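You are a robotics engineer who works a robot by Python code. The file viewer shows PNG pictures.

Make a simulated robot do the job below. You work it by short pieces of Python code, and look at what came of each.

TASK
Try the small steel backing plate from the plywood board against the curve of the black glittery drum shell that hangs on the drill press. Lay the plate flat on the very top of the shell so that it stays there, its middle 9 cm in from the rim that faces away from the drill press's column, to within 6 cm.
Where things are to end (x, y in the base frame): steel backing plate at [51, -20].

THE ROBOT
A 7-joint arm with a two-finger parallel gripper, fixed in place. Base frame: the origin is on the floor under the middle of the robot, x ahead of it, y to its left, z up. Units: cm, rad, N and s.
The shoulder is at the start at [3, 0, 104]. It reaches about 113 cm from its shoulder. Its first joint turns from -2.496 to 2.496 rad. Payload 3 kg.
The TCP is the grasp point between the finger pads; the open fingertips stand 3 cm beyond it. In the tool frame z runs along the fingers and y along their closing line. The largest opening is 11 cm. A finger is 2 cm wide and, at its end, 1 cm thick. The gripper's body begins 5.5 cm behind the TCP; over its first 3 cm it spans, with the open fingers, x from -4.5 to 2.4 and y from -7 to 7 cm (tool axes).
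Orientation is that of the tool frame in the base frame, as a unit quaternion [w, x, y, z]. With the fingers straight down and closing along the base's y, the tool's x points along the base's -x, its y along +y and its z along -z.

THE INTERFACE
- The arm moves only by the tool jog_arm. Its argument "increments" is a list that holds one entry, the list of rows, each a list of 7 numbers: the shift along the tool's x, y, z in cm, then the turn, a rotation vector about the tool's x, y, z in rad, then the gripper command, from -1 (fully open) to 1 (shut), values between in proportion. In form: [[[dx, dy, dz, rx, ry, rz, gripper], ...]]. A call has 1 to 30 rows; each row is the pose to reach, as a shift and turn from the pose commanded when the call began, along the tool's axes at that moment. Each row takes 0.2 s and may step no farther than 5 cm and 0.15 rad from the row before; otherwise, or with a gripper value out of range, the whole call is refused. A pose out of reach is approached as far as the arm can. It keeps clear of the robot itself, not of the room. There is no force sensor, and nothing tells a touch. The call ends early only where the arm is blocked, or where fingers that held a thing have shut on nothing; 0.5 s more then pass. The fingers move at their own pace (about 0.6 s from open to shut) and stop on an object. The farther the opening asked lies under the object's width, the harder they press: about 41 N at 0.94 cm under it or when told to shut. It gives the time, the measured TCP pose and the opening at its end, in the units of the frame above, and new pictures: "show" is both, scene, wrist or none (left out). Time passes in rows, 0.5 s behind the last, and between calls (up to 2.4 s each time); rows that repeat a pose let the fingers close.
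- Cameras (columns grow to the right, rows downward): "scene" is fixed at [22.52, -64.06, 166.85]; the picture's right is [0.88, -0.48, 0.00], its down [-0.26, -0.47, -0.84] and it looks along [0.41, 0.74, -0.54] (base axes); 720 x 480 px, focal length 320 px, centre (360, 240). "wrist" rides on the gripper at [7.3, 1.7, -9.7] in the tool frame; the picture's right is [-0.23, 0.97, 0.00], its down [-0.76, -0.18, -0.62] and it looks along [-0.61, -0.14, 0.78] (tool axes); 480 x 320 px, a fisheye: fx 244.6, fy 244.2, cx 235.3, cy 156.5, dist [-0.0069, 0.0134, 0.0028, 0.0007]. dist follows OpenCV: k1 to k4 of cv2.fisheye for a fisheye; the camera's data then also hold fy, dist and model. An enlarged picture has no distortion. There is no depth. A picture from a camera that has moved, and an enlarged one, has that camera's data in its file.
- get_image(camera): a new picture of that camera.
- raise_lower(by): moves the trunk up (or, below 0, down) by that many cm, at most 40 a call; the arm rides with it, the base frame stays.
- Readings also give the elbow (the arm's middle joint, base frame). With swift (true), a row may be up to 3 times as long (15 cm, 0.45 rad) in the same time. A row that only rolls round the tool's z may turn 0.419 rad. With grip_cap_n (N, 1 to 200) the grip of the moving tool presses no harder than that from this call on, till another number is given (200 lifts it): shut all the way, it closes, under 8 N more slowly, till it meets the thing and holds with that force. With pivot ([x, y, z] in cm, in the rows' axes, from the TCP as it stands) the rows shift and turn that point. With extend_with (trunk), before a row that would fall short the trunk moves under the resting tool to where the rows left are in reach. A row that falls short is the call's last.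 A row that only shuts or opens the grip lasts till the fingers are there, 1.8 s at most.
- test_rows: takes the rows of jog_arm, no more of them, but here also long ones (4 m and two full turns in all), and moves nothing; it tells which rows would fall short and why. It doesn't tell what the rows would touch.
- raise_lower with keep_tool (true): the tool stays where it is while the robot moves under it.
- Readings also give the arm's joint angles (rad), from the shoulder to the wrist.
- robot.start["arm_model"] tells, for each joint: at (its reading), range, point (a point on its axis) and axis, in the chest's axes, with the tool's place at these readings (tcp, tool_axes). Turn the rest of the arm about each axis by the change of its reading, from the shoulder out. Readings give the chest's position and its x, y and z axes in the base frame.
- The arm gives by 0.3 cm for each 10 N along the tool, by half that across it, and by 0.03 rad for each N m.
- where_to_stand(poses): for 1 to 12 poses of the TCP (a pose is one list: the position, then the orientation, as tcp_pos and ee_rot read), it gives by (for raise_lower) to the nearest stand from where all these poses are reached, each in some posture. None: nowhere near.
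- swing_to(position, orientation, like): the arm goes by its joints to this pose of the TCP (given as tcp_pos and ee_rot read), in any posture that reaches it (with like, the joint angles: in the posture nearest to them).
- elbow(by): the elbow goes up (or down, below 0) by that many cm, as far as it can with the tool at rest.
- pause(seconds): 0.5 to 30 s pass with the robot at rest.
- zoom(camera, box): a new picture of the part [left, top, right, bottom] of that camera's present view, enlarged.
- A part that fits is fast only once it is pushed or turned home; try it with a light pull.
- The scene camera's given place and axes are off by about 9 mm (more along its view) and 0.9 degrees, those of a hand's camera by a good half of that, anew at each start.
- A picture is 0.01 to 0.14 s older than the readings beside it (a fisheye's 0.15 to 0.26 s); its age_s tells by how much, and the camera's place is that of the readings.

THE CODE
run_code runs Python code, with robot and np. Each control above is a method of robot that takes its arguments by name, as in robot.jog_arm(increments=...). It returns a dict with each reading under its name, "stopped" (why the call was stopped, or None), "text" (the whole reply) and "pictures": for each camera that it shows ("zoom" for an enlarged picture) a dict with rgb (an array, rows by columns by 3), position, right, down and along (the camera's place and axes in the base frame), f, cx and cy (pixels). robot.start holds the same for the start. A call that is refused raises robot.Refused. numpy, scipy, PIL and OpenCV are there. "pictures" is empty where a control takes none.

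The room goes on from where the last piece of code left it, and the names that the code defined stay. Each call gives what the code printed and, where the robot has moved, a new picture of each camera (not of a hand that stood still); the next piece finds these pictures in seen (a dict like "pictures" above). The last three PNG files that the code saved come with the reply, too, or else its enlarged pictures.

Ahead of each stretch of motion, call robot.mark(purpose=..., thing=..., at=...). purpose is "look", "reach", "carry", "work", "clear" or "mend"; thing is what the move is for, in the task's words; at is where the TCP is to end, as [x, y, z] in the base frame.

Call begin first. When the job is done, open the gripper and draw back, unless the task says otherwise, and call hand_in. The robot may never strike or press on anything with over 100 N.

Request:
begin()

```text
The code runs in /workdir/runs/start0.
time_s: 0.0
tcp_pos: [39.12, 11.74, 142.86]
ee_rot: [0.001, -0.001, 1.0, 0.0]
opening: 10.98
joint angles: [-0.403, 0.019, 0.044, 0.284, -0.094, 0.648, 0.365]
elbow: [16.85, 3.31, 165.31]
trunk travel left (down, up): [-41.8, 7.2]
chest position: [0.01, 0.05, 112.25]
chest axes: [[1.0, 0.0, -0.0003], [0.0, 1.0, 0.0], [0.0003, 0.0, 1.0]]
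at 0 s; pictures: scene, wrist
```

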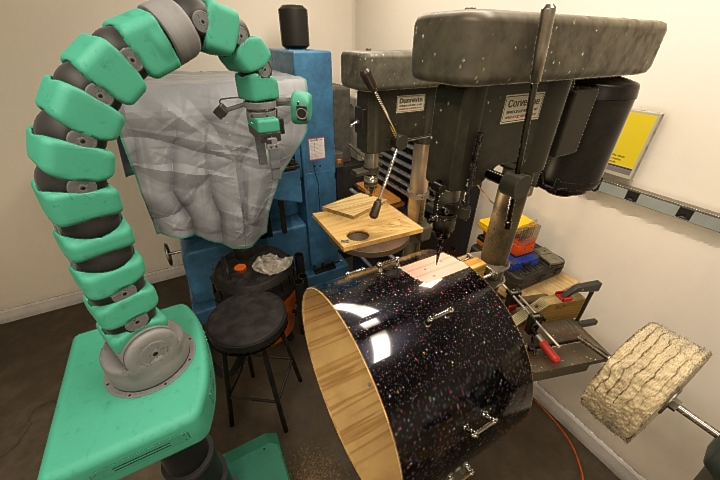

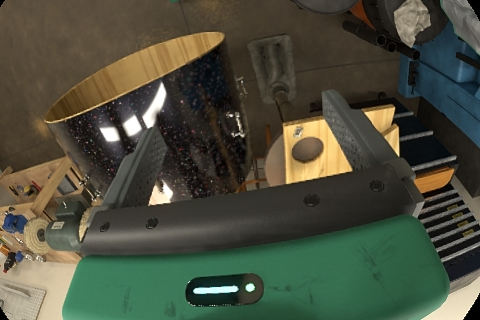

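```python
print(robot.start.keys())
print(robot.start['text'])
print(robot.start['arm_model'])
for k,p in robot.start['pictures'].items():
    print(k,{a:b for a,b in p.items() if a!='rgb'})
z1=robot.zoom(camera='scene',box=[300,180,435,270])
z2=robot.zoom(camera='wrist',box=[260,100,350,160])
z3=robot.zoom(camera='scene',box=[280,220,550,400])
```

```text
dict_keys(['stopped', 'text', 'time_s', 'tcp_pos', 'ee_rot', 'opening', 'joint angles', 'elbow', 'trunk travel left (down, up)', 'chest position', 'chest axes', 'pictures', 'arm_model'])
time_s: 0.0
tcp_pos: [39.12, 11.74, 142.86]
ee_rot: [0.001, -0.001, 1.0, 0.0]
opening: 10.98
joint angles: [-0.403, 0.019, 0.044, 0.284, -0.094, 0.648, 0.365]
elbow: [16.85, 3.31, 165.31]
trunk travel left (down, up): [-41.8, 7.2]
chest position: [0.01, 0.05, 112.25]
chest axes: [[1.0, 0.0, -0.0003], [0.0, 1.0, 0.0], [0.0003, 0.0, 1.0]]
{'at': [-0.40369, 0.0192, 0.04433, 0.28519, -0.09477, 0.64717, 0.36442], 'range': [[-2.46091, 2.46091], [-0.41888, 0.64577], [-0.62832, 0.62832], [-0.29671, 0.64577], [-2.86234, 2.86234], [-0.68068, 0.68068], [-3.00197, 3.00197]], 'point': [[2.97, 0.0, -8.35], [3.34, 0.16, 14.54], [4.22, 0.19, 28.9], [16.8, 3.18, 53.0], [23.07, 5.56, 55.61], [39.1, 11.67, 50.2], [39.1, 11.67, 44.2]], 'axis': [[0.0003, 0.0, -1.0], [-1.1783, 2.7589, -0.0004], [1.8363, 0.7843, -0.1142], [-1.5464, 3.6721, 0.3528], [0.8708, 0.3319, 0.3626], [-1.0683, 2.8034, -0.0002], [0.0004, 0.0001, -1.0]], 'slides': [False, False, False, False, False, False, False], 'tcp': [39.1, 11.67, 30.7], 'tool_axes': [[-1.0, 0.0003, -0.0004], [0.0003, 1.0, 0.0001], [0.0004, 0.0001, -1.0]]}
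scene {'position': array([ 22.52, -64.06, 166.85]), 'right': array([ 0.8765, -0.4814,  0.    ]), 'down': array([-0.2577, -0.4692, -0.8446]), 'along': array([ 0.4066,  0.7403, -0.5354]), 'f': 319.9, 'cx': 360.0, 'cy': 240.0, 'age_s': 0.02}
wrist {'position': array([ 32.03,  13.36, 152.61]), 'right': array([ 2.275e-01,  9.738e-01, -2.000e-04]), 'down': array([ 0.7621, -0.1778,  0.6225]), 'along': array([ 0.6062, -0.1418, -0.7826]), 'f': 244.6, 'cx': 235.3, 'cy': 156.5, 'fy': 244.2, 'dist': array([-0.0069,  0.0134,  0.0028,  0.0007]), 'model': 'fisheye', 'age_s': 0.175}
at 0 s; pictures: 002_zoom.png, 003_zoom.png, 004_zoom.png
```

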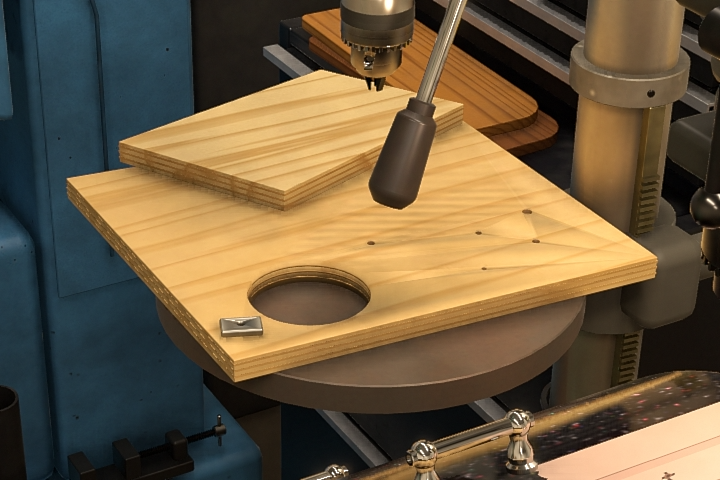

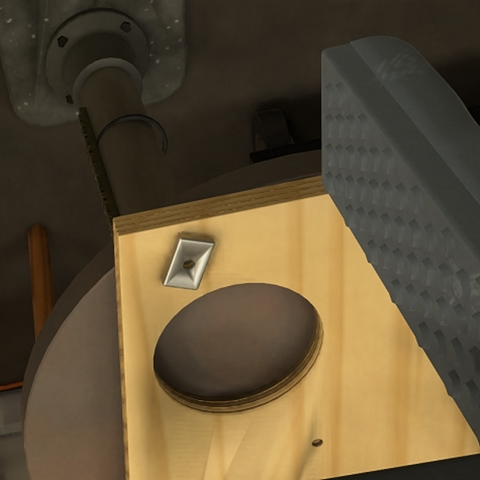

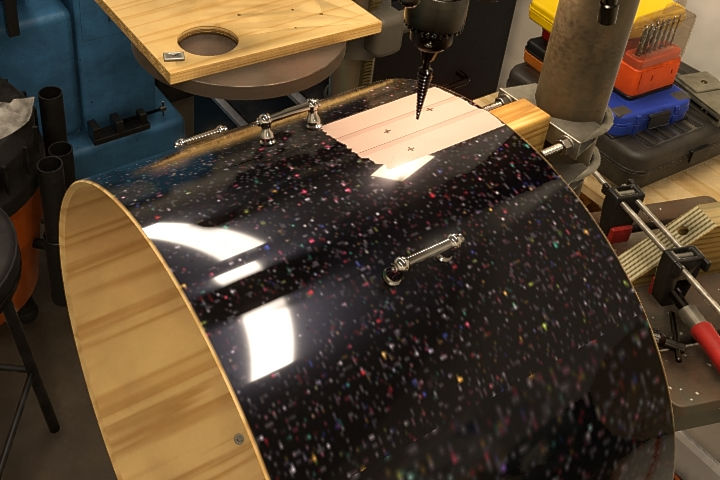

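```python
from PIL import Image
from scipy.spatial.transform import Rotation as Rot
import cv2
def meta(p): return {a:b for a,b in p.items() if a!='rgb'}
for z in (z1,z2,z3): print(meta(z['pictures']['zoom']))
za=robot.zoom(camera='scene',box=[330,231,360,251])['pictures']['zoom']
zb=robot.zoom(camera='wrist',box=[283,117,313,147])['pictures']['zoom']
print(meta(za),meta(zb))
```

```text
{'position': array([ 22.52, -64.06, 166.85]), 'right': array([ 0.8765, -0.4814,  0.    ]), 'down': array([-0.2577, -0.4692, -0.8446]), 'along': array([ 0.4066,  0.7403, -0.5354]), 'f': 1706.1, 'cx': 320.0, 'cy': 320.0, 'age_s': 0.02}
{'position': array([ 32.03,  13.36, 152.61]), 'right': array([ 2.275e-01,  9.738e-01, -2.000e-04]), 'down': array([ 0.7621, -0.1778,  0.6225]), 'along': array([ 0.6062, -0.1418, -0.7826]), 'f': 1153.1, 'cx': -117.1, 'cy': 378.3, 'age_s': 0.175}
{'position': array([ 22.52, -64.06, 166.85]), 'right': array([ 0.8765, -0.4814,  0.    ]), 'down': array([-0.2577, -0.4692, -0.8446]), 'along': array([ 0.4066,  0.7403, -0.5354]), 'f': 853.1, 'cx': 213.3, 'cy': 53.3, 'age_s': 0.02}
{'position': array([ 22.52, -64.06, 166.85]), 'right': array([ 0.8765, -0.4814,  0.    ]), 'down': array([-0.2577, -0.4692, -0.8446]), 'along': array([ 0.4066,  0.7403, -0.5354]), 'f': 5118.4, 'cx': 600.0, 'cy': 224.0, 'age_s': 0.02} {'position': array([ 32.03,  13.36, 152.61]), 'right': array([ 2.275e-01,  9.738e-01, -2.000e-04]), 'down': array([ 0.7621, -0.1778,  0.6225]), 'along': array([ 0.6062, -0.1418, -0.7826]), 'f': 1790.6, 'cx': -234.6, 'cy': 426.6, 'age_s': 0.175}
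at 0 s; pictures: 005_zoom.png, 006_zoom.png
```

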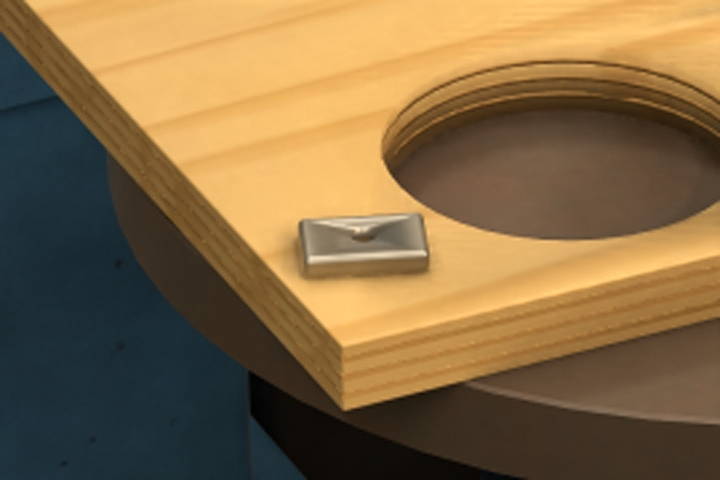

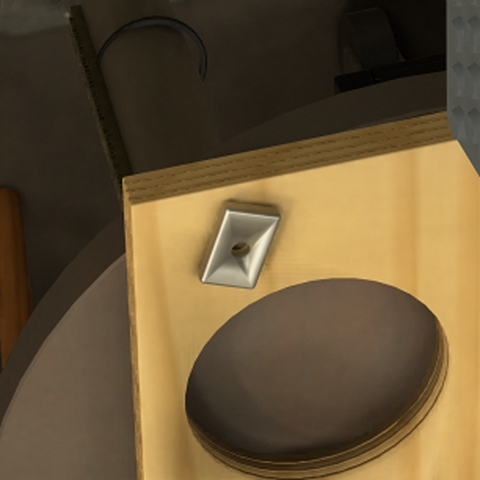

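```python
def ray(p,u,v):
    if p.get('model')=='fisheye':
        K=np.array([[p['f'],0,p['cx']],[0,p['fy'],p['cy']],[0,0,1.]])
        x,y=cv2.fisheye.undistortPoints(np.array([[[u,v]]],float),K,np.array(p['dist'],float))[0,0]
    else:
        x,y=(u-p['cx'])/p['f'],(v-p['cy'])/p['f']
    d=p['right']*x+p['down']*y+p['along']
    return np.array(p['position'],float),d/np.linalg.norm(d)
def tri(*rays):
    A=np.zeros((3,3));b=np.zeros(3)
    for o,d in rays:
        M=np.eye(3)-np.outer(d,d);A+=M;b+=M@o
    x=np.linalg.solve(A,b)
    return x.round(2),[round(float(np.linalg.norm(np.cross(x-o,d))),2) for o,d in rays]
def onz(p,u,v,z):
    o,d=ray(p,u,v);return o+d*(z-o[2])/d[2]
def proj(p,X):
    d=np.array(X,float)-p['position'];c=np.array([d@p['right'],d@p['down'],d@p['along']])
    if p.get('model')=='fisheye':
        r=np.hypot(c[0],c[1]);th=np.arctan2(r,c[2]);k=p['dist']
        td=th*(1+k[0]*th**2+k[1]*th**4+k[2]*th**6+k[3]*th**8)
        return np.array([p['cx']+p['f']*td*c[0]/r,p['cy']+p['fy']*td*c[1]/r])
    return np.array([p['cx']+p['f']*c[0]/c[2],p['cy']+p['f']*c[1]/c[2]])
print('hole',tri(ray(za,363,234),ray(zb,240,249)))
print('board corner top',tri(ray(za,343,346),ray(zb,131,204)))
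print('board corner bot',tri(ray(za,345,410),ray(zb,123,178)))
for a,b in [((300,219),(280,216)),((422,213),(252,288)),((429,255),(200,282)),((305,262),(226,209))]:
    print(tri(ray(za,*a),ray(zb,*b)))
S0=robot.start['pictures']['scene'];W0=robot.start['pictures']['wrist']
Image.fromarray(S0['rgb']).resize((1440,960),Image.LANCZOS).save('s0.png')
Image.fromarray(W0['rgb']).resize((1440,960),Image.LANCZOS).save('w0.png')
```

```text
hole (array([ 63.33,  20.5 , 107.39]), [0.28, 0.28])
board corner top (array([ 61.39,  17.56, 106.82]), [0.29, 0.29])
board corner bot (array([ 61.42,  17.56, 105.19]), [0.33, 0.33])
(array([ 62.42,  21.73, 107.38]), [0.3, 0.3])
(array([ 64.9 ,  20.78, 107.3 ]), [0.28, 0.28])
(array([ 64.31,  19.26, 107.27]), [0.3, 0.3])
(array([ 61.82,  20.2 , 107.33]), [0.32, 0.32])
at 0 s; pictures: s0.png, w0.png
```

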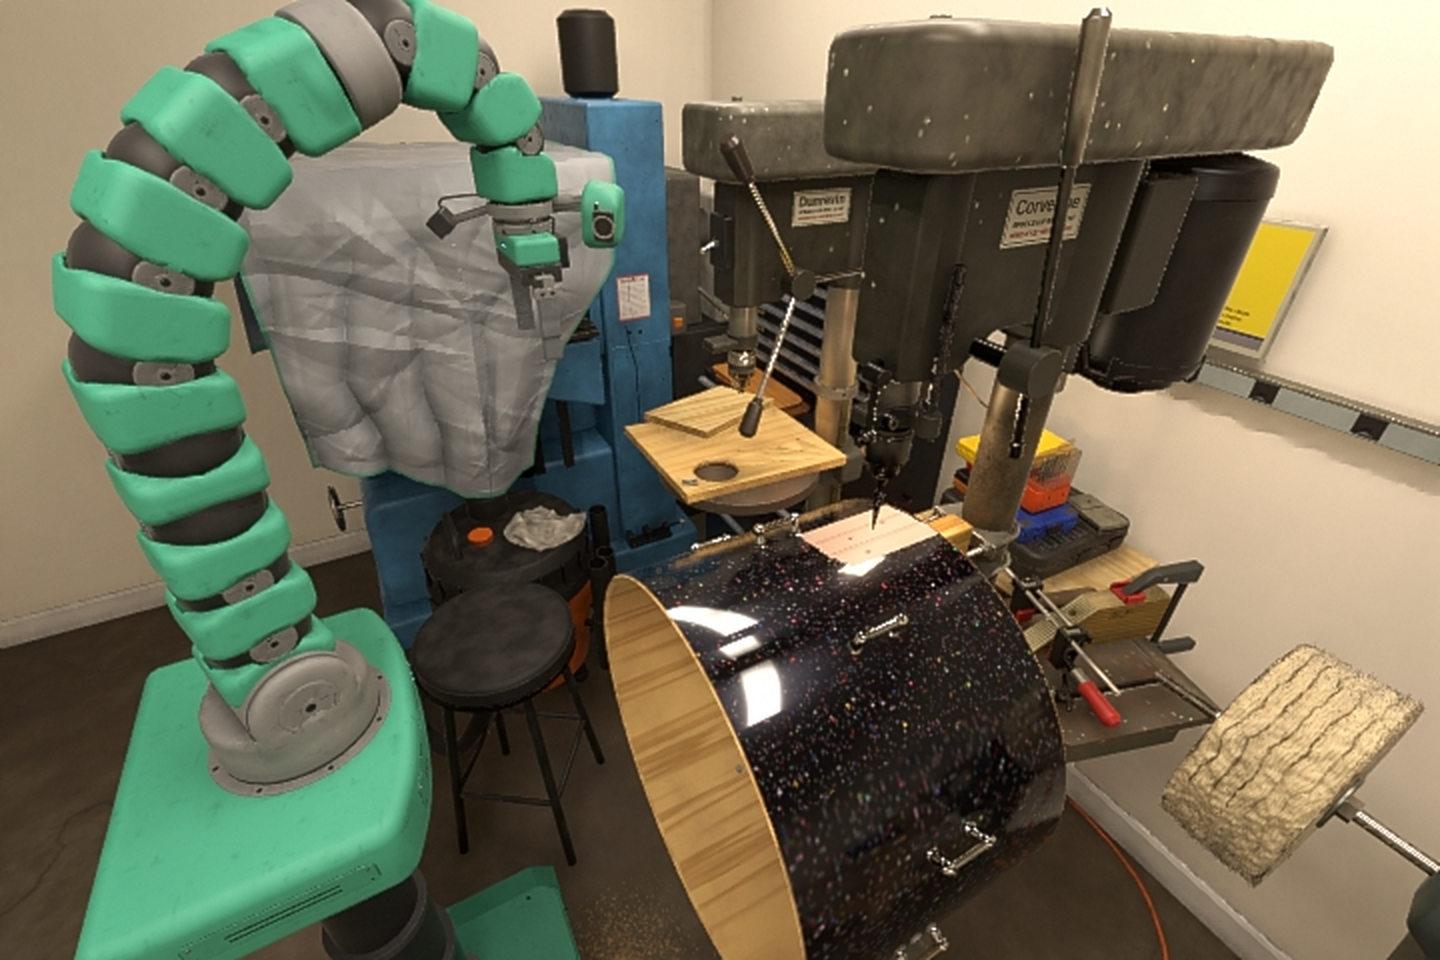

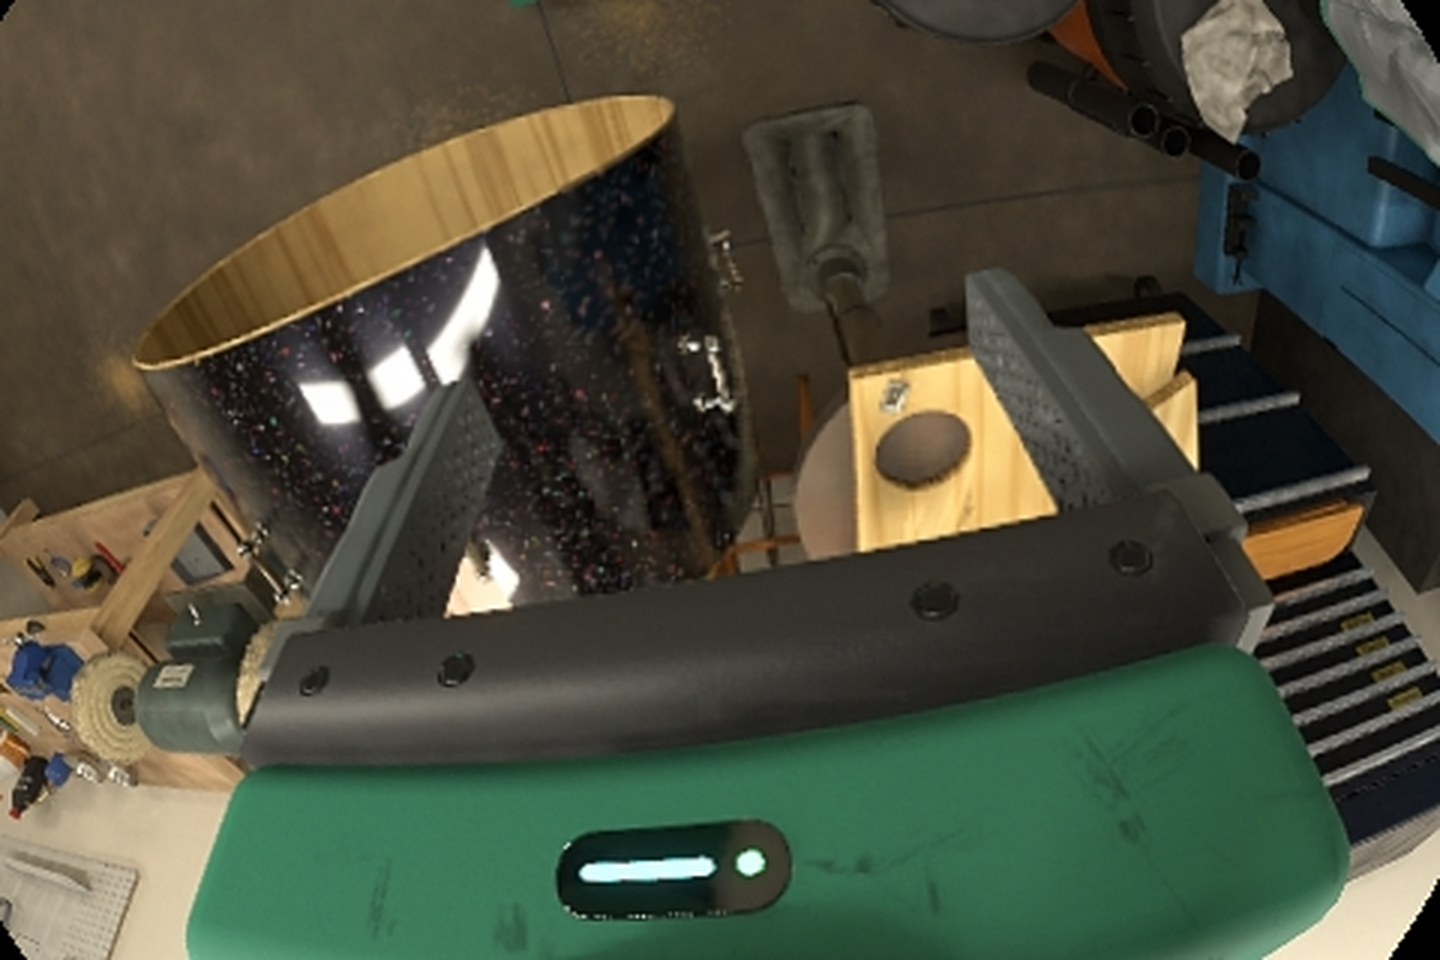

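```python
zc=robot.zoom(camera='scene',box=[190,30,430,190])['pictures']['zoom']
zd=robot.zoom(camera='scene',box=[310,40,580,260])['pictures']['zoom']
ze=robot.zoom(camera='wrist',box=[35,10,255,170])['pictures']['zoom']
for z in (zc,zd,ze): print(meta(z),z['rgb'].shape)
```

```text
{'position': array([ 22.52, -64.06, 166.85]), 'right': array([ 0.8765, -0.4814,  0.    ]), 'down': array([-0.2577, -0.4692, -0.8446]), 'along': array([ 0.4066,  0.7403, -0.5354]), 'f': 959.7, 'cx': 510.0, 'cy': 630.0, 'age_s': 0.02} (480, 720, 3)
{'position': array([ 22.52, -64.06, 166.85]), 'right': array([ 0.8765, -0.4814,  0.    ]), 'down': array([-0.2577, -0.4692, -0.8446]), 'along': array([ 0.4066,  0.7403, -0.5354]), 'f': 698.0, 'cx': 174.5, 'cy': 436.4, 'age_s': 0.02} (480, 720, 3)
{'position': array([ 32.03,  13.36, 152.61]), 'right': array([ 2.275e-01,  9.738e-01, -2.000e-04]), 'down': array([ 0.7621, -0.1778,  0.6225]), 'along': array([ 0.6062, -0.1418, -0.7826]), 'f': 352.5, 'cx': 447.4, 'cy': 391.0, 'age_s': 0.175} (480, 480, 3)
at 0 s; pictures: 007_zoom.png, 008_zoom.png, 009_zoom.png
```

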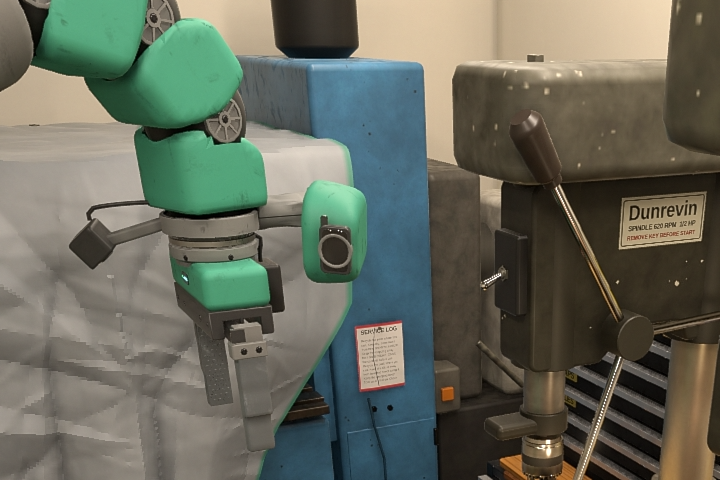

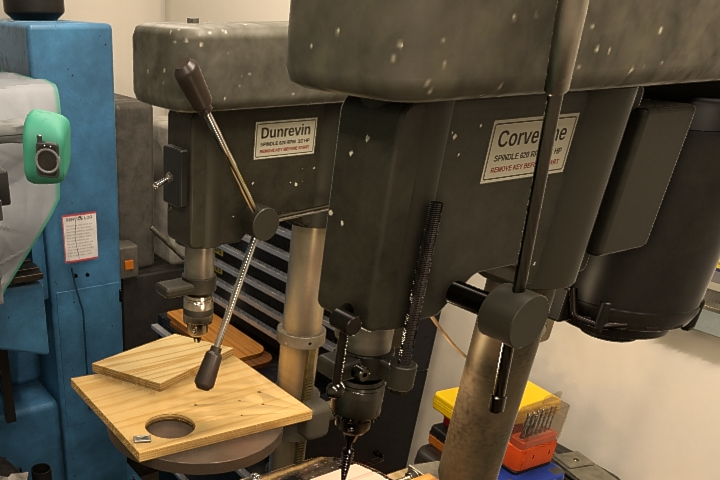

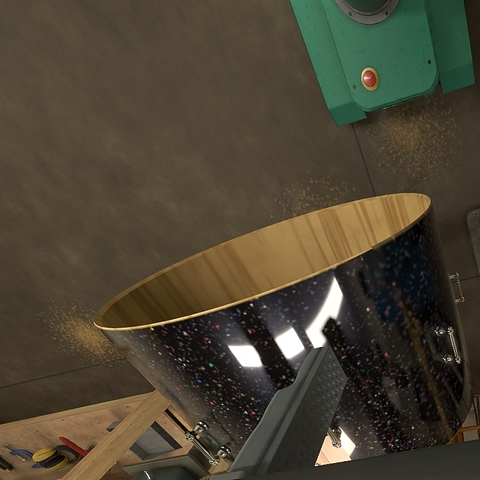

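```python
from scipy.optimize import least_squares
Z3=z3['pictures']['zoom']
zf=robot.zoom(camera='scene',box=[200,270,515,480])['pictures']['zoom']
def woodcontour(p,seed):
    im=p['rgb'].astype(float)
    hsv=cv2.cvtColor(p['rgb'],cv2.COLOR_RGB2HSV)
    m=((hsv[...,0]>12)&(hsv[...,0]<26)&(hsv[...,1]>115)&(hsv[...,2]>50)).astype(np.uint8)
    m=cv2.morphologyEx(m,cv2.MORPH_OPEN,np.ones((3,3),np.uint8))
    n,l=cv2.connectedComponents(m)
    m=(l==l[seed[1],seed[0]]).astype(np.uint8)
    c,_=cv2.findContours(m,cv2.RETR_EXTERNAL,cv2.CHAIN_APPROX_NONE)
    c=max(c,key=len)[:,0,:]
    return c[(c[:,1]<p['rgb'].shape[0]-3)]
c1=woodcontour(zf,(320,260));c2=woodcontour(ze,(280,255))
def circ(q,n=720,off=0):
    c=q[:3];yaw=q[3];R=q[4];pit=q[5] if len(q)>5 else 0
    a=np.array([np.cos(yaw)*np.cos(pit),np.sin(yaw)*np.cos(pit),np.sin(pit)]);e1=np.array([-np.sin(yaw),np.cos(yaw),0]);e2=np.cross(a,e1)
    t=np.linspace(0,2*np.pi,n)
    return c+off*a+R*(np.outer(np.sin(t),e1)+np.outer(np.cos(t),e2))
def projN(p,X):
    d=X-p['position'];c=np.stack([d@p['right'],d@p['down'],d@p['along']],1)
    return np.stack([p['cx']+p['f']*c[:,0]/c[:,2],p['cy']+p['f']*c[:,1]/c[:,2]],1)
from scipy.spatial import cKDTree
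def res(q,obs):
    X=circ(q,6000);r=[]
    for p,c in obs:
        r.append(cKDTree(projN(p,X)).query(c[::4]+0.5)[0])
    return np.concatenate(r)
obs=[(zf,c1),(ze,c2)]
for q0 in ([42,-20,88,0,28],[42,-20,88,0,28,0]):
    s=least_squares(res,q0,args=(obs,),loss='soft_l1',diff_step=None,x_scale=[1,1,1,.03,1,.03][:len(q0)])
    print(s.x.round(3),np.median(s.fun))
qd=s.x
ims=[]
for p,c in obs:
    im=p['rgb'].copy()
    for u,v in c[::3]: im[v,u]=(0,255,0)
    for u,v in projN(p,circ(qd,200)): cv2.circle(im,(int(u),int(v)),1,(255,0,0),-1)
    for off in (0,9,20,30,40):
        u,v=projN(p,circ(qd,200,off))[0];cv2.circle(im,(int(u),int(v)),3,(0,255,255),-1)
    ims.append(im)
Image.fromarray(np.hstack(ims)).save('fit.png')
```

```text
[ 4.2537e+01 -1.7312e+01  8.6975e+01  4.0000e-03  2.9290e+01] 2.3766798660817994
[ 4.2358e+01 -1.7513e+01  8.7701e+01  5.0000e-03  2.8388e+01 -1.2000e-02] 1.589400766986821
at 0 s; pictures: fit.png
```

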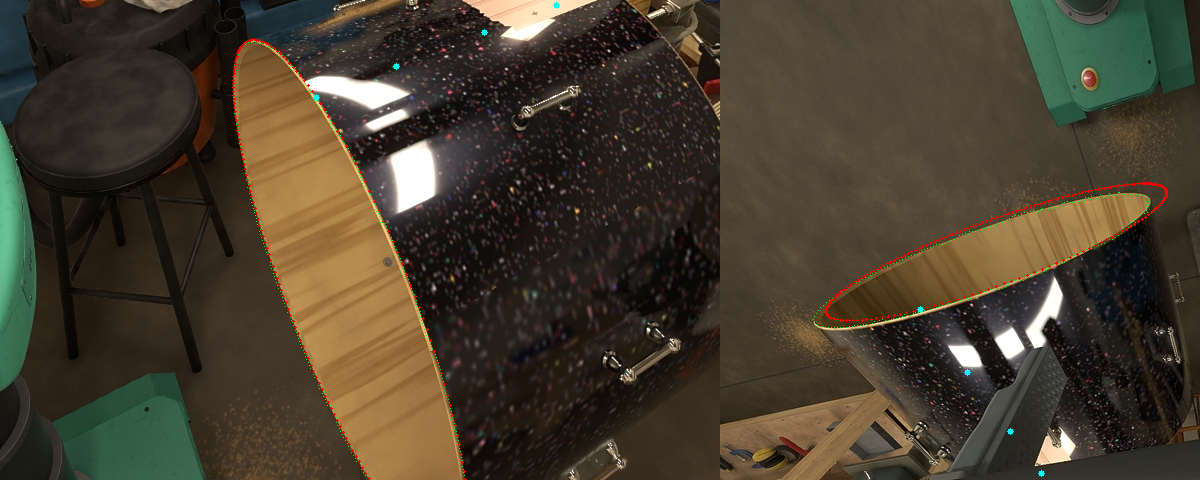

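```python
def res2(q,obs):
    X=circ(q,3000);r=[]
    for p,c in obs:
        P=projN(p,X);pts=c[::3]+0.5
        i=cKDTree(P[:-1]).query(pts)[1]
        t=P[i+1]-P[i];t/=np.linalg.norm(t,axis=1)[:,None]
        d=pts-P[i]
        r.append(t[:,0]*d[:,1]-t[:,1]*d[:,0])
    return np.concatenate(r)
for o in obs:
  for R in (27,27.94,29):
    s=least_squares(lambda q:res2(np.r_[q,R],[o]),[42,-20,88,0],loss='soft_l1')
    print(R,s.x.round(3),'top',s.x[2]+R,np.abs(s.fun).mean())
s=least_squares(lambda q:res2(q,obs),[42,-20,88,0,28],loss='soft_l1')
print(s.x.round(3),np.abs(s.fun).mean())
```

```text
27 [ 4.0552e+01 -2.2089e+01  9.3987e+01 -1.0000e-03] top 120.98653349532742 1.4753515836296907
27.94 [ 4.1179e+01 -2.0629e+01  9.1451e+01 -1.0000e-03] top 119.39146254007828 1.4753321607902512
29 [ 4.1887e+01 -1.8981e+01  8.8589e+01 -1.0000e-03] top 117.58947998345438 1.4753431991497166
27 [ 4.2766e+01 -1.9184e+01  9.0106e+01  1.0000e-03] top 117.10642773621902 0.8651777346944741
27.94 [ 4.3140e+01 -2.0317e+01  8.7930e+01  1.0000e-03] top 115.87037745780763 0.8651777285202583
29 [ 4.3561e+01 -2.1594e+01  8.5477e+01  1.0000e-03] top 114.47653330038395 0.8651777482444412
[ 4.2529e+01 -1.7317e+01  8.7065e+01  4.0000e-03  2.9233e+01] 2.701877933329991
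at 0 s; pictures: none, as the robot has not moved
```

```python
np.set_printoptions(suppress=True,precision=3)
Z1=z1['pictures']['zoom'];Z2=z2['pictures']['zoom']
for uv in [(67,179),(235,361),(657,257),(309,295),(371,243)]: print(uv,onz(Z1,*uv,106.8))
# round table
pts=np.array([onz(Z1,*uv,105.1)[:2] for uv in [(158,300),(200,355),(290,381),(370,387),(470,377),(550,345),(583,303)]])
s=least_squares(lambda q:np.linalg.norm(pts-q[:2],axis=1)-q[2],[75,30,15]);print('table',s.x)
def ony(p,u,v,y):
    o,d=ray(p,u,v);return o+d*(y-o[1])/d[1]
for y in (26,30,34):
    print('y',y,'chuck',ony(Z1,376,88,y),'col',ony(Z1,625,150,y),'switch',ony(zc,483,287,y))
for y in (14,17,20,23):
    print('y',y,'low knob',ony(Z1,394,205,y),'hub',ony(zc,636,338,y),'up knob',ony(zc,522,118,y),'cover front',ony(zc,490,170,y),ony(zc,490,65,y))
# hand geometry
for n,uv in dict(tipfar=(220,404),tipnear=(261,449)).items(): print(n,ony(zc,*uv,11.74+(5.5 if n=='tipfar' else -6.5)))
for y in (7,11.74): print('pod',[ony(zc,*uv,y) for uv in [(366,200),(355,280),(320,181),(305,275)]])
print('cam',ony(zc,90,245,13.4))
# first drill press
for y in (-20,-26,-30): print(y,'bit',ony(Z3,418,120,y),'head front',ony(zd,322,300,y),ony(zd,345,100,y),'cover',ony(zd,290,75,y))
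for y in (-10,-14): print(y,'head front',ony(zd,322,300,y),ony(zd,345,100,y),'cover',ony(zd,290,75,y))
```

```text
(67, 179) [ 60.944  45.628 106.8  ]
(235, 361) [ 61.07   17.312 106.8  ]
(657, 257) [ 92.697  14.846 106.8  ]
(309, 295) [ 68.988  22.082 106.8  ]
(371, 243) [ 76.188  26.156 106.8  ]
table [75.883 26.11  15.572]
y 26 chuck [ 76.263  26.    118.804] col [ 98.188  26.    108.877] switch [ 68.847  26.    144.027]
y 30 chuck [ 78.65  30.   116.67] col [101.549  30.    106.302] switch [ 70.905  30.    143.013]
y 34 chuck [ 81.036  34.    114.536] col [104.91   34.    103.727] switch [ 72.963  34.    142.   ]
y 14 low knob [ 70.537  14.    117.12 ] hub [ 79.655  14.    140.341] up knob [ 66.524  14.    160.127] cover front [ 63.49   14.    156.399] [ 63.585  14.    163.948]
y 17 low knob [ 72.382  17.    115.209] hub [ 81.851  17.    139.322] up knob [ 68.216  17.    159.868] cover front [ 65.065  17.    155.997] [ 65.164  17.    163.837]
y 20 low knob [ 74.227  20.    113.298] hub [ 84.047  20.    138.303] up knob [ 69.907  20.    159.61 ] cover front [ 66.639  20.    155.596] [ 66.742  20.    163.725]
y 23 low knob [ 76.073  23.    111.387] hub [ 86.243  23.    137.285] up knob [ 71.598  23.    159.351] cover front [ 68.214  23.    155.194] [ 68.32   23.    163.614]
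tipfar [ 39.039  17.24  139.389]
tipnear [ 39.072   5.24  139.52 ]
pod [array([ 49.655,   7.   , 155.944]), array([ 48.311,   7.   , 150.516]), array([ 46.337,   7.   , 157.405]), array([ 44.515,   7.   , 151.265])]
pod [array([ 51.465,  11.74 , 155.216]), array([ 50.032,  11.74 , 149.426]), array([ 47.925,  11.74 , 156.774]), array([ 45.982,  11.74 , 150.226])]
cam [ 31.114  13.4   153.484]
-20 bit [ 67.229 -20.    121.791] head front [ 61.266 -20.    144.505] [ 61.185 -20.    160.188] cover [ 55.925 -20.    162.067]
-26 bit [ 61.141 -26.    127.927] head front [ 55.989 -26.    147.548] [ 55.92  -26.    161.095] cover [ 51.376 -26.    162.718]
-30 bit [ 57.082 -30.    132.018] head front [ 52.472 -30.    149.576] [ 52.409 -30.    161.7  ] cover [ 48.343 -30.    163.152]
-10 head front [ 70.059 -10.    139.433] [ 69.96  -10.    158.676] cover [ 63.507 -10.    160.981]
-14 head front [ 66.542 -14.    141.462] [ 66.45  -14.    159.281] cover [ 60.474 -14.    161.415]
at 0 s; pictures: none, as the robot has not moved
```

```python
zg=robot.zoom(camera='scene',box=[225,125,315,185])['pictures']['zoom']
zh=robot.zoom(camera='wrist',box=[300,75,410,185])['pictures']['zoom']
zi=robot.zoom(camera='wrist',box=[85,110,195,220])['pictures']['zoom']
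for z in (zg,zh,zi): print(meta(z),z['rgb'].shape)
```

```text
{'position': array([ 22.52, -64.06, 166.85]), 'right': array([ 0.876, -0.481,  0.   ]), 'down': array([-0.258, -0.469, -0.845]), 'along': array([ 0.407,  0.74 , -0.535]), 'f': 2559.2, 'cx': 1080.0, 'cy': 920.0, 'age_s': 0.02} (480, 720, 3)
{'position': array([ 32.03,  13.36, 152.61]), 'right': array([ 0.228,  0.974, -0.   ]), 'down': array([ 0.762, -0.178,  0.623]), 'along': array([ 0.606, -0.142, -0.783]), 'f': 753.5, 'cx': -205.4, 'cy': 346.1, 'age_s': 0.175} (480, 480, 3)
{'position': array([ 32.03,  13.36, 152.61]), 'right': array([ 0.228,  0.974, -0.   ]), 'down': array([ 0.762, -0.178,  0.623]), 'along': array([ 0.606, -0.142, -0.783]), 'f': 858.3, 'cx': 622.8, 'cy': 203.3, 'age_s': 0.175} (480, 480, 3)
at 0 s; pictures: 011_zoom.png, 012_zoom.png, 013_zoom.png
```

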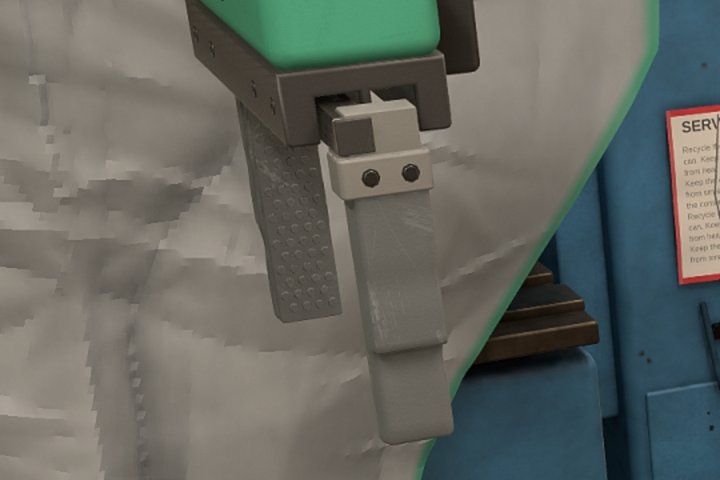

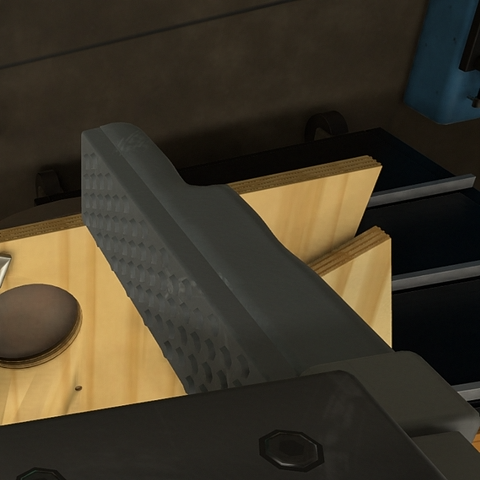

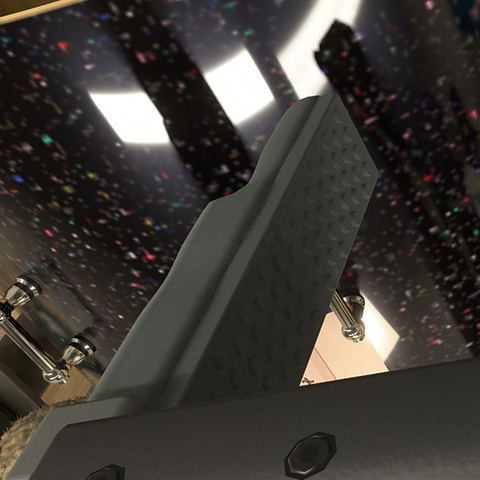

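```python
zj=robot.zoom(camera='scene',box=[205,70,325,150])['pictures']['zoom']
zk=robot.zoom(camera='scene',box=[300,100,480,220])['pictures']['zoom']
print('collar',[ony(zc,487,428,y) for y in (24,26,28)])
def toolR(yaw,tilt):
    R0=np.array([[-1,0,0],[0,1,0],[0,0,-1.]])
    return Rot.from_euler('z',yaw,degrees=True).as_matrix()@Rot.from_euler('y',-tilt,degrees=True).as_matrix()@R0
def q_of(R):
    x,y,z,w=Rot.from_matrix(R).as_quat();return [float(w),float(x),float(y),float(z)]
def R_of(q): return Rot.from_quat([q[1],q[2],q[3],q[0]]).as_matrix()
cur={'p':np.array(robot.start['tcp_pos'],float),'R':R_of(robot.start['ee_rot']),'g':-1.}
def row(p,R,g):
    return [float(a) for a in np.r_[cur['R'].T@(np.array(p)-cur['p']),Rot.from_matrix(cur['R'].T@R).as_rotvec(),g]]
print(toolR(-21,25))
for yaw,y2 in ((-21,0),(-111,-90)):
 for tilt in ((0,15,25,35) if yaw==-21 else (0,)):
    R=toolR(yaw,tilt);R2=toolR(y2,tilt)
    P=np.array([63.3,20.5,107]);D=np.array([51,-20,117])
    rows=[row(P-13*R[:,2],R,0),row(P-3*R[:,2],R,0),row(P-3*R[:,2]+[-8,0,15],R,0),row(D-3*R2[:,2]+[0,0,5],R2,0),row(D-3*R2[:,2],R2,0)]
    print(yaw,tilt,robot.test_rows(increments=[rows])['text'])
```

```text
collar [array([ 68.055,  24.   , 129.826]), array([ 69.089,  26.   , 128.985]), array([ 70.123,  28.   , 128.144])]
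[[-0.846  0.358  0.395]
 [ 0.325  0.934 -0.151]
 [-0.423  0.    -0.906]]
-21 0 every row is in reach
-21 15 every row is in reach
-21 25 every row is in reach
-21 35 every row is in reach
-111 0 every row is in reach
at 0 s; pictures: scene, wrist, 014_zoom.png, 015_zoom.png
```

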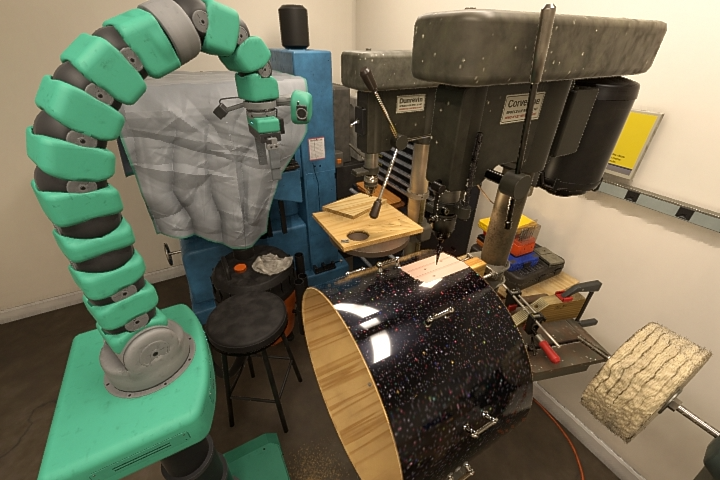

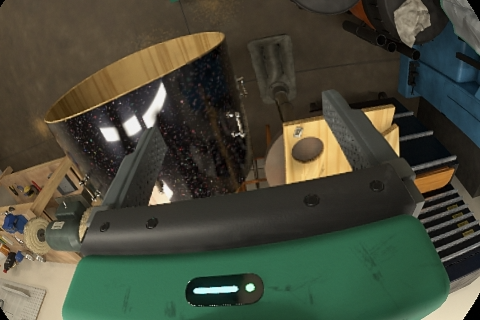

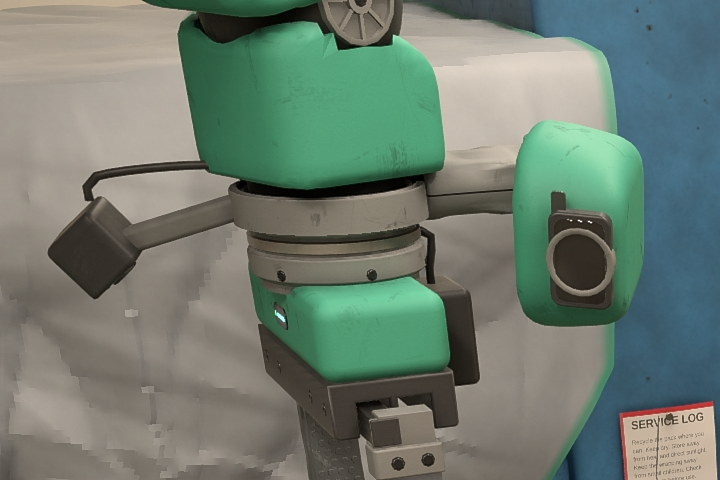

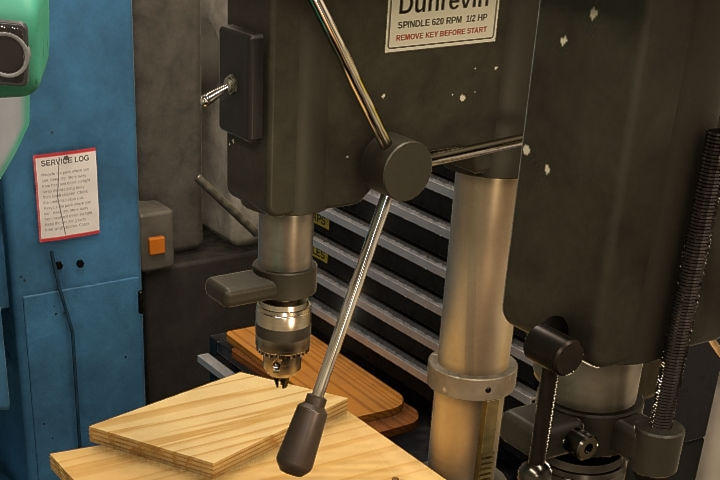

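```python
from scipy.spatial.transform import Slerp
from scipy.interpolate import CubicSpline
def g_of(w): return 1-2*w/11.0
log=[]
def send(poses,**kw):
    rows=[row(*a) for a in poses]
    r=robot.jog_arm(increments=[rows],**kw)
    if r['stopped'] is None:
        cur['p'],cur['R'],cur['g']=np.array(poses[-1][0],float),poses[-1][1],poses[-1][2]
    else:
        cur['p'],cur['R'],cur['g']=np.array(r['tcp_pos'],float),R_of(r['ee_rot']),poses[-1][2]
    log.append(r);print(r['text']);return r
def ease(t): return 0.5-0.5*np.cos(np.pi*t)
def line(p,R,g,n):
    sl=Slerp([0,1],Rot.from_matrix([cur['R'],R]))
    return [(cur['p']+(np.array(p)-cur['p'])*s,sl(s).as_matrix(),cur['g']+(g-cur['g'])*s) for s in np.clip(ease(np.arange(1,n+1)/n),0,1)]
Rg=toolR(-21,25)
robot.mark(purpose='reach',thing='steel backing plate',at=[55.8,23.3,122.0])
r=send(line([55.8,23.3,122.0],Rg,g_of(4.6),14),show='both')
W1=r['pictures']['wrist'];S1=r['pictures']['scene']
u,v=proj(W1,[63.3,20.5,107.3]);print(u,v)
zb1=robot.zoom(camera='wrist',box=[int(u-40),int(v-40),int(u+40),int(v+40)])['pictures']['zoom'];print(meta(zb1))
```

```text
time_s: 3.9
tcp_pos: [55.74, 23.24, 122.08]
ee_rot: [0.211, 0.18, 0.96, -0.042]
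opening: 4.59
joint angles: [-0.344, 0.126, -0.218, 0.372, 0.066, 0.326, 0.906]
elbow: [25.93, 19.71, 153.51]
joints allow a turn about the tool's z of: [2.443, -4.363]
trunk travel left (down, up): [-41.8, 7.2]
chest position: [0.01, 0.05, 112.25]
chest axes: [[1.0, 0.0, -0.0004], [0.0, 1.0, 0.0], [0.0004, 0.0, 1.0]]
239.91007231591303 67.0094641644758
{'position': array([ 46.49,  28.66, 127.87]), 'right': array([0.545, 0.834, 0.09 ]), 'down': array([ 0.338, -0.316,  0.886]), 'along': array([ 0.767, -0.453, -0.454]), 'f': 1234.1, 'cx': 218.4, 'cy': 733.4, 'age_s': 0.194}
at 4 s; pictures: scene, wrist, 023_zoom.png
```

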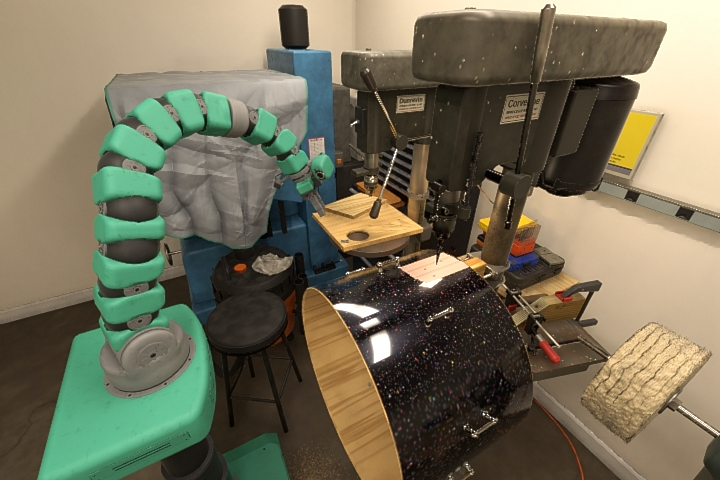

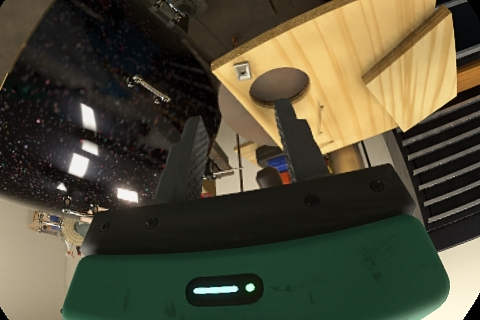

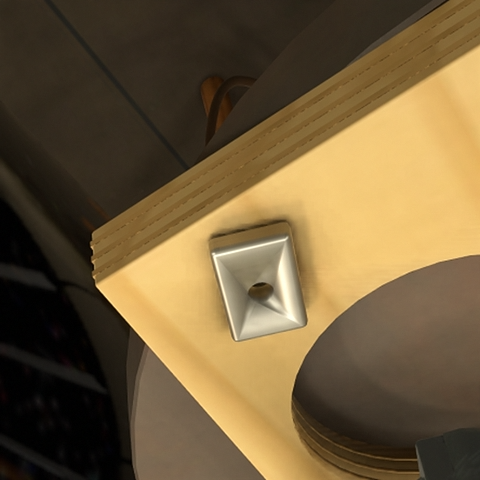

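```python
zl=robot.zoom(camera='wrist',box=[175,70,305,200])['pictures']['zoom']
zm=robot.zoom(camera='wrist',box=[310,0,470,160])['pictures']['zoom']
zn=robot.zoom(camera='scene',box=[270,145,390,225])['pictures']['zoom']
for z in (zl,zm,zn): print(meta(z),z['rgb'].shape)
```

```text
{'position': array([ 46.49,  28.66, 127.87]), 'right': array([0.545, 0.834, 0.09 ]), 'down': array([ 0.338, -0.316,  0.886]), 'along': array([ 0.767, -0.453, -0.454]), 'f': 841.6, 'cx': 221.4, 'cy': 322.1, 'age_s': 0.194} (480, 480, 3)
{'position': array([ 46.49,  28.66, 127.87]), 'right': array([0.545, 0.834, 0.09 ]), 'down': array([ 0.338, -0.316,  0.886]), 'along': array([ 0.767, -0.453, -0.454]), 'f': 221.6, 'cx': 4.4, 'cy': 475.1, 'age_s': 0.194} (480, 480, 3)
{'position': array([ 22.52, -64.06, 166.85]), 'right': array([ 0.876, -0.481,  0.   ]), 'down': array([-0.258, -0.469, -0.845]), 'along': array([ 0.407,  0.74 , -0.535]), 'f': 1919.4, 'cx': 540.0, 'cy': 570.0, 'age_s': 0.038} (480, 720, 3)
at 4 s; pictures: 025_zoom.png, 026_zoom.png, 027_zoom.png
```

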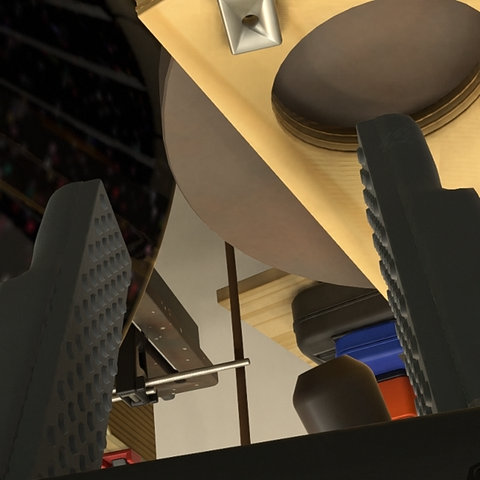

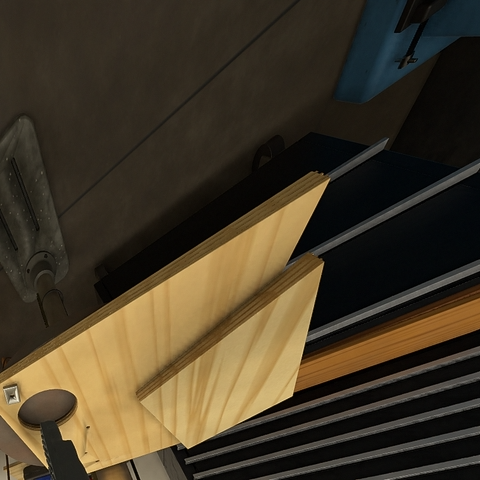

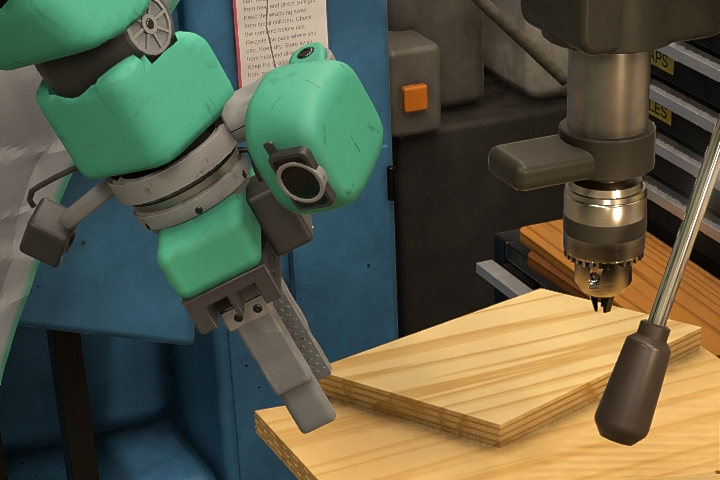

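```python
def corr(p,d):
    B=np.stack([p['right'],p['down'],p['along']],1)
    B2=B@Rot.from_rotvec(d[3:]).as_matrix()
    q=dict(p);q['position']=p['position']+B@d[:3];q['right'],q['down'],q['along']=B2.T
    return q
T0=(np.array(robot.start['tcp_pos']),R_of(robot.start['ee_rot']));T1=(np.array(log[0]['tcp_pos']),R_of(log[0]['ee_rot']))
def isS(p): return np.allclose(p['position'],S0['position'])
tracks={
'hole':[(za,363,234),(zb,240,249),(zb1,260.5,291)],
'bct':[(za,343,346),(zb,131,204),(zb1,95,285)],
'bcb':[(za,345,410),(zb,123,178),(zb1,92,234)],
'bfar':[(Z1,67,179),(zh,382,165),(zm,330,178)],
'sb1':[(Z1,119,142),(zh,391,238),(zm,324,261)],
'sb2':[(Z1,285,191),(zm,140,402)],
'sb3':[(Z1,322,69),(zm,293,395)],
'h2':[(Z1,371,243),(Z2,317,442)],
'c1':[(za,300,219),(zb,280,216),(zb1,292,236)],
'c2':[(za,422,213),(zb,252,288),(zb1,307,325)],
'c3':[(za,429,255),(zb,200,282),(zb1,234,342)],
'c4':[(za,305,262),(zb,226,209),(zb1,210,252)],
}
fing=[(zh,T0,(1,5.49,3),82,131),(zh,T0,(-1,5.49,3),82,220),(zi,T0,(1,-5.49,3),337,93),(zi,T0,(-1,-5.49,3),378,175),
(zl,T1,(1,2.295,3),356,124),(zl,T1,(1,-2.295,3),101,179),(zl,T1,(-1,-2.295,3),132,262),
(zg,T0,(1,5.49,3),278,323),(zg,T0,(-1,5.49,3),343,314),(zg,T0,(1,-6.3,3),382,446),(zg,T0,(-1,-6.3,3),454,436),
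(zn,T1,(1,-3.1,3),303,435),(zn,T1,(-1,-3.1,3),338,419),(zn,T1,(-1,2.295,3),332,373)]
views=[W0['position'],W1['position']]
rims=[(zf,c1),(ze,c2)]
def solve(verbose=True):
    names=list(tracks);nv=len(views)
    def cam(p,x):
        if isS(p): return corr(p,x[:6])
        i=int(np.argmin([np.linalg.norm(p['position']-v) for v in views]))
        return corr(p,x[6:12]+x[19+6*i:25+6*i])
    o=19+6*nv
    def f(x,det=False):
        r=[x[:3]/[.6,.6,.9],x[3:6]/.012,x[6:9]/[.35,.35,.5],x[9:12]/.007,[(x[17]-1)/.05,(x[18]-3)/.08]]
        for i in range(nv): r.append(x[19+6*i:25+6*i]/[.05,.05,.05,.002,.002,.002])
        for k,n in enumerate(names):
            for p,u,v in tracks[n]:
                e=proj(cam(p,x),x[o+3*k:o+3+3*k])-[u,v];r.append(e/(1+p['f']/1500))
                if det: print(n,e.round(1),end='; ')
        P=dict(zip(names,x[o:].reshape(-1,3)))
        r.append(np.array([P['bct'][2]-P['bfar'][2],P['bct'][2]-P['h2'][2],P['sb1'][2]-P['sb2'][2],P['sb1'][2]-P['sb3'][2]])/.05)
        for p,T,X,u,v in fing:
            X=np.array([X[0]*x[17],X[1],x[18]])
            c=cam(p,x) if isS(p) else corr(p,x[6:12])
            e=proj(c,T[0]+T[1]@X)-[u,v];r.append(e/3)
            if det: print('f',e.round(1),end='; ')
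        for p,c in rims:
            e=res2(x[12:17],[(cam(p,x),c[::4])]);r.append(e/3)
            if det: print('rim',np.abs(e).mean())
        return np.concatenate(r)
    x0=np.r_[np.zeros(12),42.5,-20,88,0,28,1,3,np.zeros(6*nv),np.concatenate([tri(*[ray(*a) for a in tracks[n]])[0] for n in names])]
    s=least_squares(f,x0,loss='soft_l1',x_scale='jac')
    if verbose: f(s.x,True)
    sd=np.sqrt(np.diag(np.linalg.inv(s.jac.T@s.jac)))
    print('scene',s.x[:6],'wrist',s.x[6:12],'fing',s.x[17:19]);print('drum',s.x[12:17],sd[12:17],'top',s.x[14]+s.x[16])
    P=dict(zip(names,s.x[o:].reshape(-1,3)))
    for k,n in enumerate(names): print(n,P[n],sd[o+3*k:o+3*k+3])
    return s.x,P,(lambda p:cam(p,s.x))
xs,P,C=solve()
print('knob',tri(ray(C(zn),622,438),ray(C(zl),333,372)))
```

```text
hole [-0.8  1.7]; hole [0.4 0.2]; hole [-0.   0.2]; bct [-0.7  1.1]; bct [-0.1  0.7]; bct [ 0.1 -0.3]; bcb [-0.5 -0.4]; bcb [-0.5 -0.2]; bcb [0.3 0. ]; bfar [-1.1 -1.1]; bfar [-0.8  0.5]; bfar [ 0.2 -0.1]; sb1 [ 0.3 -0.2]; sb1 [-0.6 -0.3]; sb1 [0.3 0.2]; sb2 [0.6 0.5]; sb2 [ 0.1 -0.4]; sb3 [-0.8  0. ]; sb3 [0.1 0.6]; h2 [-0.1  0.4]; h2 [0.1 0.2]; c1 [1.7 0.1]; c1 [1.6 0.9]; c1 [-0.8 -0.4]; c2 [-0.5  1.8]; c2 [0.7 0.4]; c2 [-0.2  0.1]; c3 [-0.7  0. ]; c3 [-0.4  0. ]; c3 [0.2 0. ]; c4 [0.5 0.1]; c4 [-0.  -0.9]; c4 [0.2 0.3]; f [-0.3 -2.8]; f [ 0.  -0.5]; f [-0.5 -4. ]; f [ 2.1 -1.2]; f [-4.3  1.5]; f [0.1 0. ]; f [1.  4.6]; f [ 2.4 -1.2]; f [-1.1 -1.7]; f [ 3.  -0.8]; f [-1.5 -2.8]; f [0.4 0.5]; f [-1.5  0.9]; f [0.3 2.1]; rim 0.9711235924075059
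rim 1.0485438656991468
scene [-0.251 -0.334 -1.472  0.     0.008 -0.009] wrist [-0.231  0.113 -1.065  0.002 -0.003  0.003] fing [0.994 3.022]
drum [ 42.15  -19.704  89.663   0.003  28.108] [0.156 0.287 0.492 0.004 0.298] top 117.77118612631313
hole [ 63.707  20.432 107.402] [0.118 0.107 0.155]
bct [ 61.698  17.398 106.876] [0.108 0.11  0.15 ]
bcb [ 61.722  17.394 105.245] [0.111 0.114 0.159]
bfar [ 61.582  46.071 106.87 ] [0.172 0.205 0.158]
sb1 [ 66.412  46.801 108.51 ] [0.21  0.237 0.212]
sb2 [ 74.016  33.569 108.517] [0.244 0.191 0.211]
sb3 [ 87.009  51.637 108.505] [0.373 0.335 0.215]
h2 [ 77.188  26.446 106.877] [0.19  0.161 0.157]
c1 [ 62.859  21.727 107.358] [0.12  0.105 0.158]
c2 [ 65.315  20.715 107.312] [0.124 0.11  0.157]
c3 [ 64.668  19.126 107.35 ] [0.119 0.11  0.153]
c4 [ 62.165  20.121 107.352] [0.112 0.105 0.152]
knob (array([ 73.18,  17.21, 115.74]), [0.11, 0.11])
at 4 s; pictures: none, as the robot has not moved
```

```python
def on_tool_y(p,T,u,v,y):
    o,d=ray(p,u,v);o=T[1].T@(o-T[0]);d=T[1].T@d
    return o+d*(y-o[1])/d[1]
pod=[]
for y in (-2,0,2):
    a=[on_tool_y(C(zn),T1,u,v,y) for u,v in [(384,135),(378,165),(355,198),(330,209),(300,214),(350,67)]]
    pod+=a;print(y,np.array(a)[:,[0,2]].round(1).tolist())
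pc=np.mean([P[k] for k in ('c1','c2','c3','c4')],0);print(pc)
k0=np.array([73.18,17.21,115.74]);k1=ony(C(zn),716,150,17.21);kd=(k1-k0)/np.linalg.norm(k1-k0);print(k1,kd)
for tilt in (15,18,20,22,25):
    R=toolR(-22.3,tilt);fw=np.array([np.cos(np.radians(-22.3)),np.sin(np.radians(-22.3)),0])
    tcp=np.r_[pc[:2],106.9]-0.4*fw-R@[1,0,3]
    X=tcp+np.array(pod)@R.T
    t=np.clip((X-k0)@kd,0,30);print(tilt,tcp,(np.linalg.norm(X-k0-np.outer(t,kd),axis=1)-1.6).min())
```

```text
-2 [[-10.2, -9.5], [-9.2, -8.2], [-7.4, -7.2], [-6.0, -7.3], [-4.5, -7.7], [-10.2, -13.3]]
0 [[-10.0, -8.8], [-9.0, -7.5], [-7.1, -6.5], [-5.7, -6.5], [-4.2, -7.0], [-10.0, -12.7]]
2 [[-9.8, -8.1], [-8.8, -6.8], [-6.9, -5.7], [-5.4, -5.8], [-3.9, -6.3], [-9.8, -12.1]]
[ 63.752  20.422 107.343]
[ 78.378  17.21  131.883] [ 0.307 -0.     0.952]
15 [ 63.557  20.502 110.057] 2.534149915663122
18 [ 63.404  20.565 110.062] 3.3082905638328435
20 [ 63.302  20.607 110.061] 3.8323383599021823
22 [ 63.2    20.649 110.056] 4.361050002738022
25 [ 63.047  20.711 110.042] 5.076385203794073
at 4 s; pictures: none, as the robot has not moved
```

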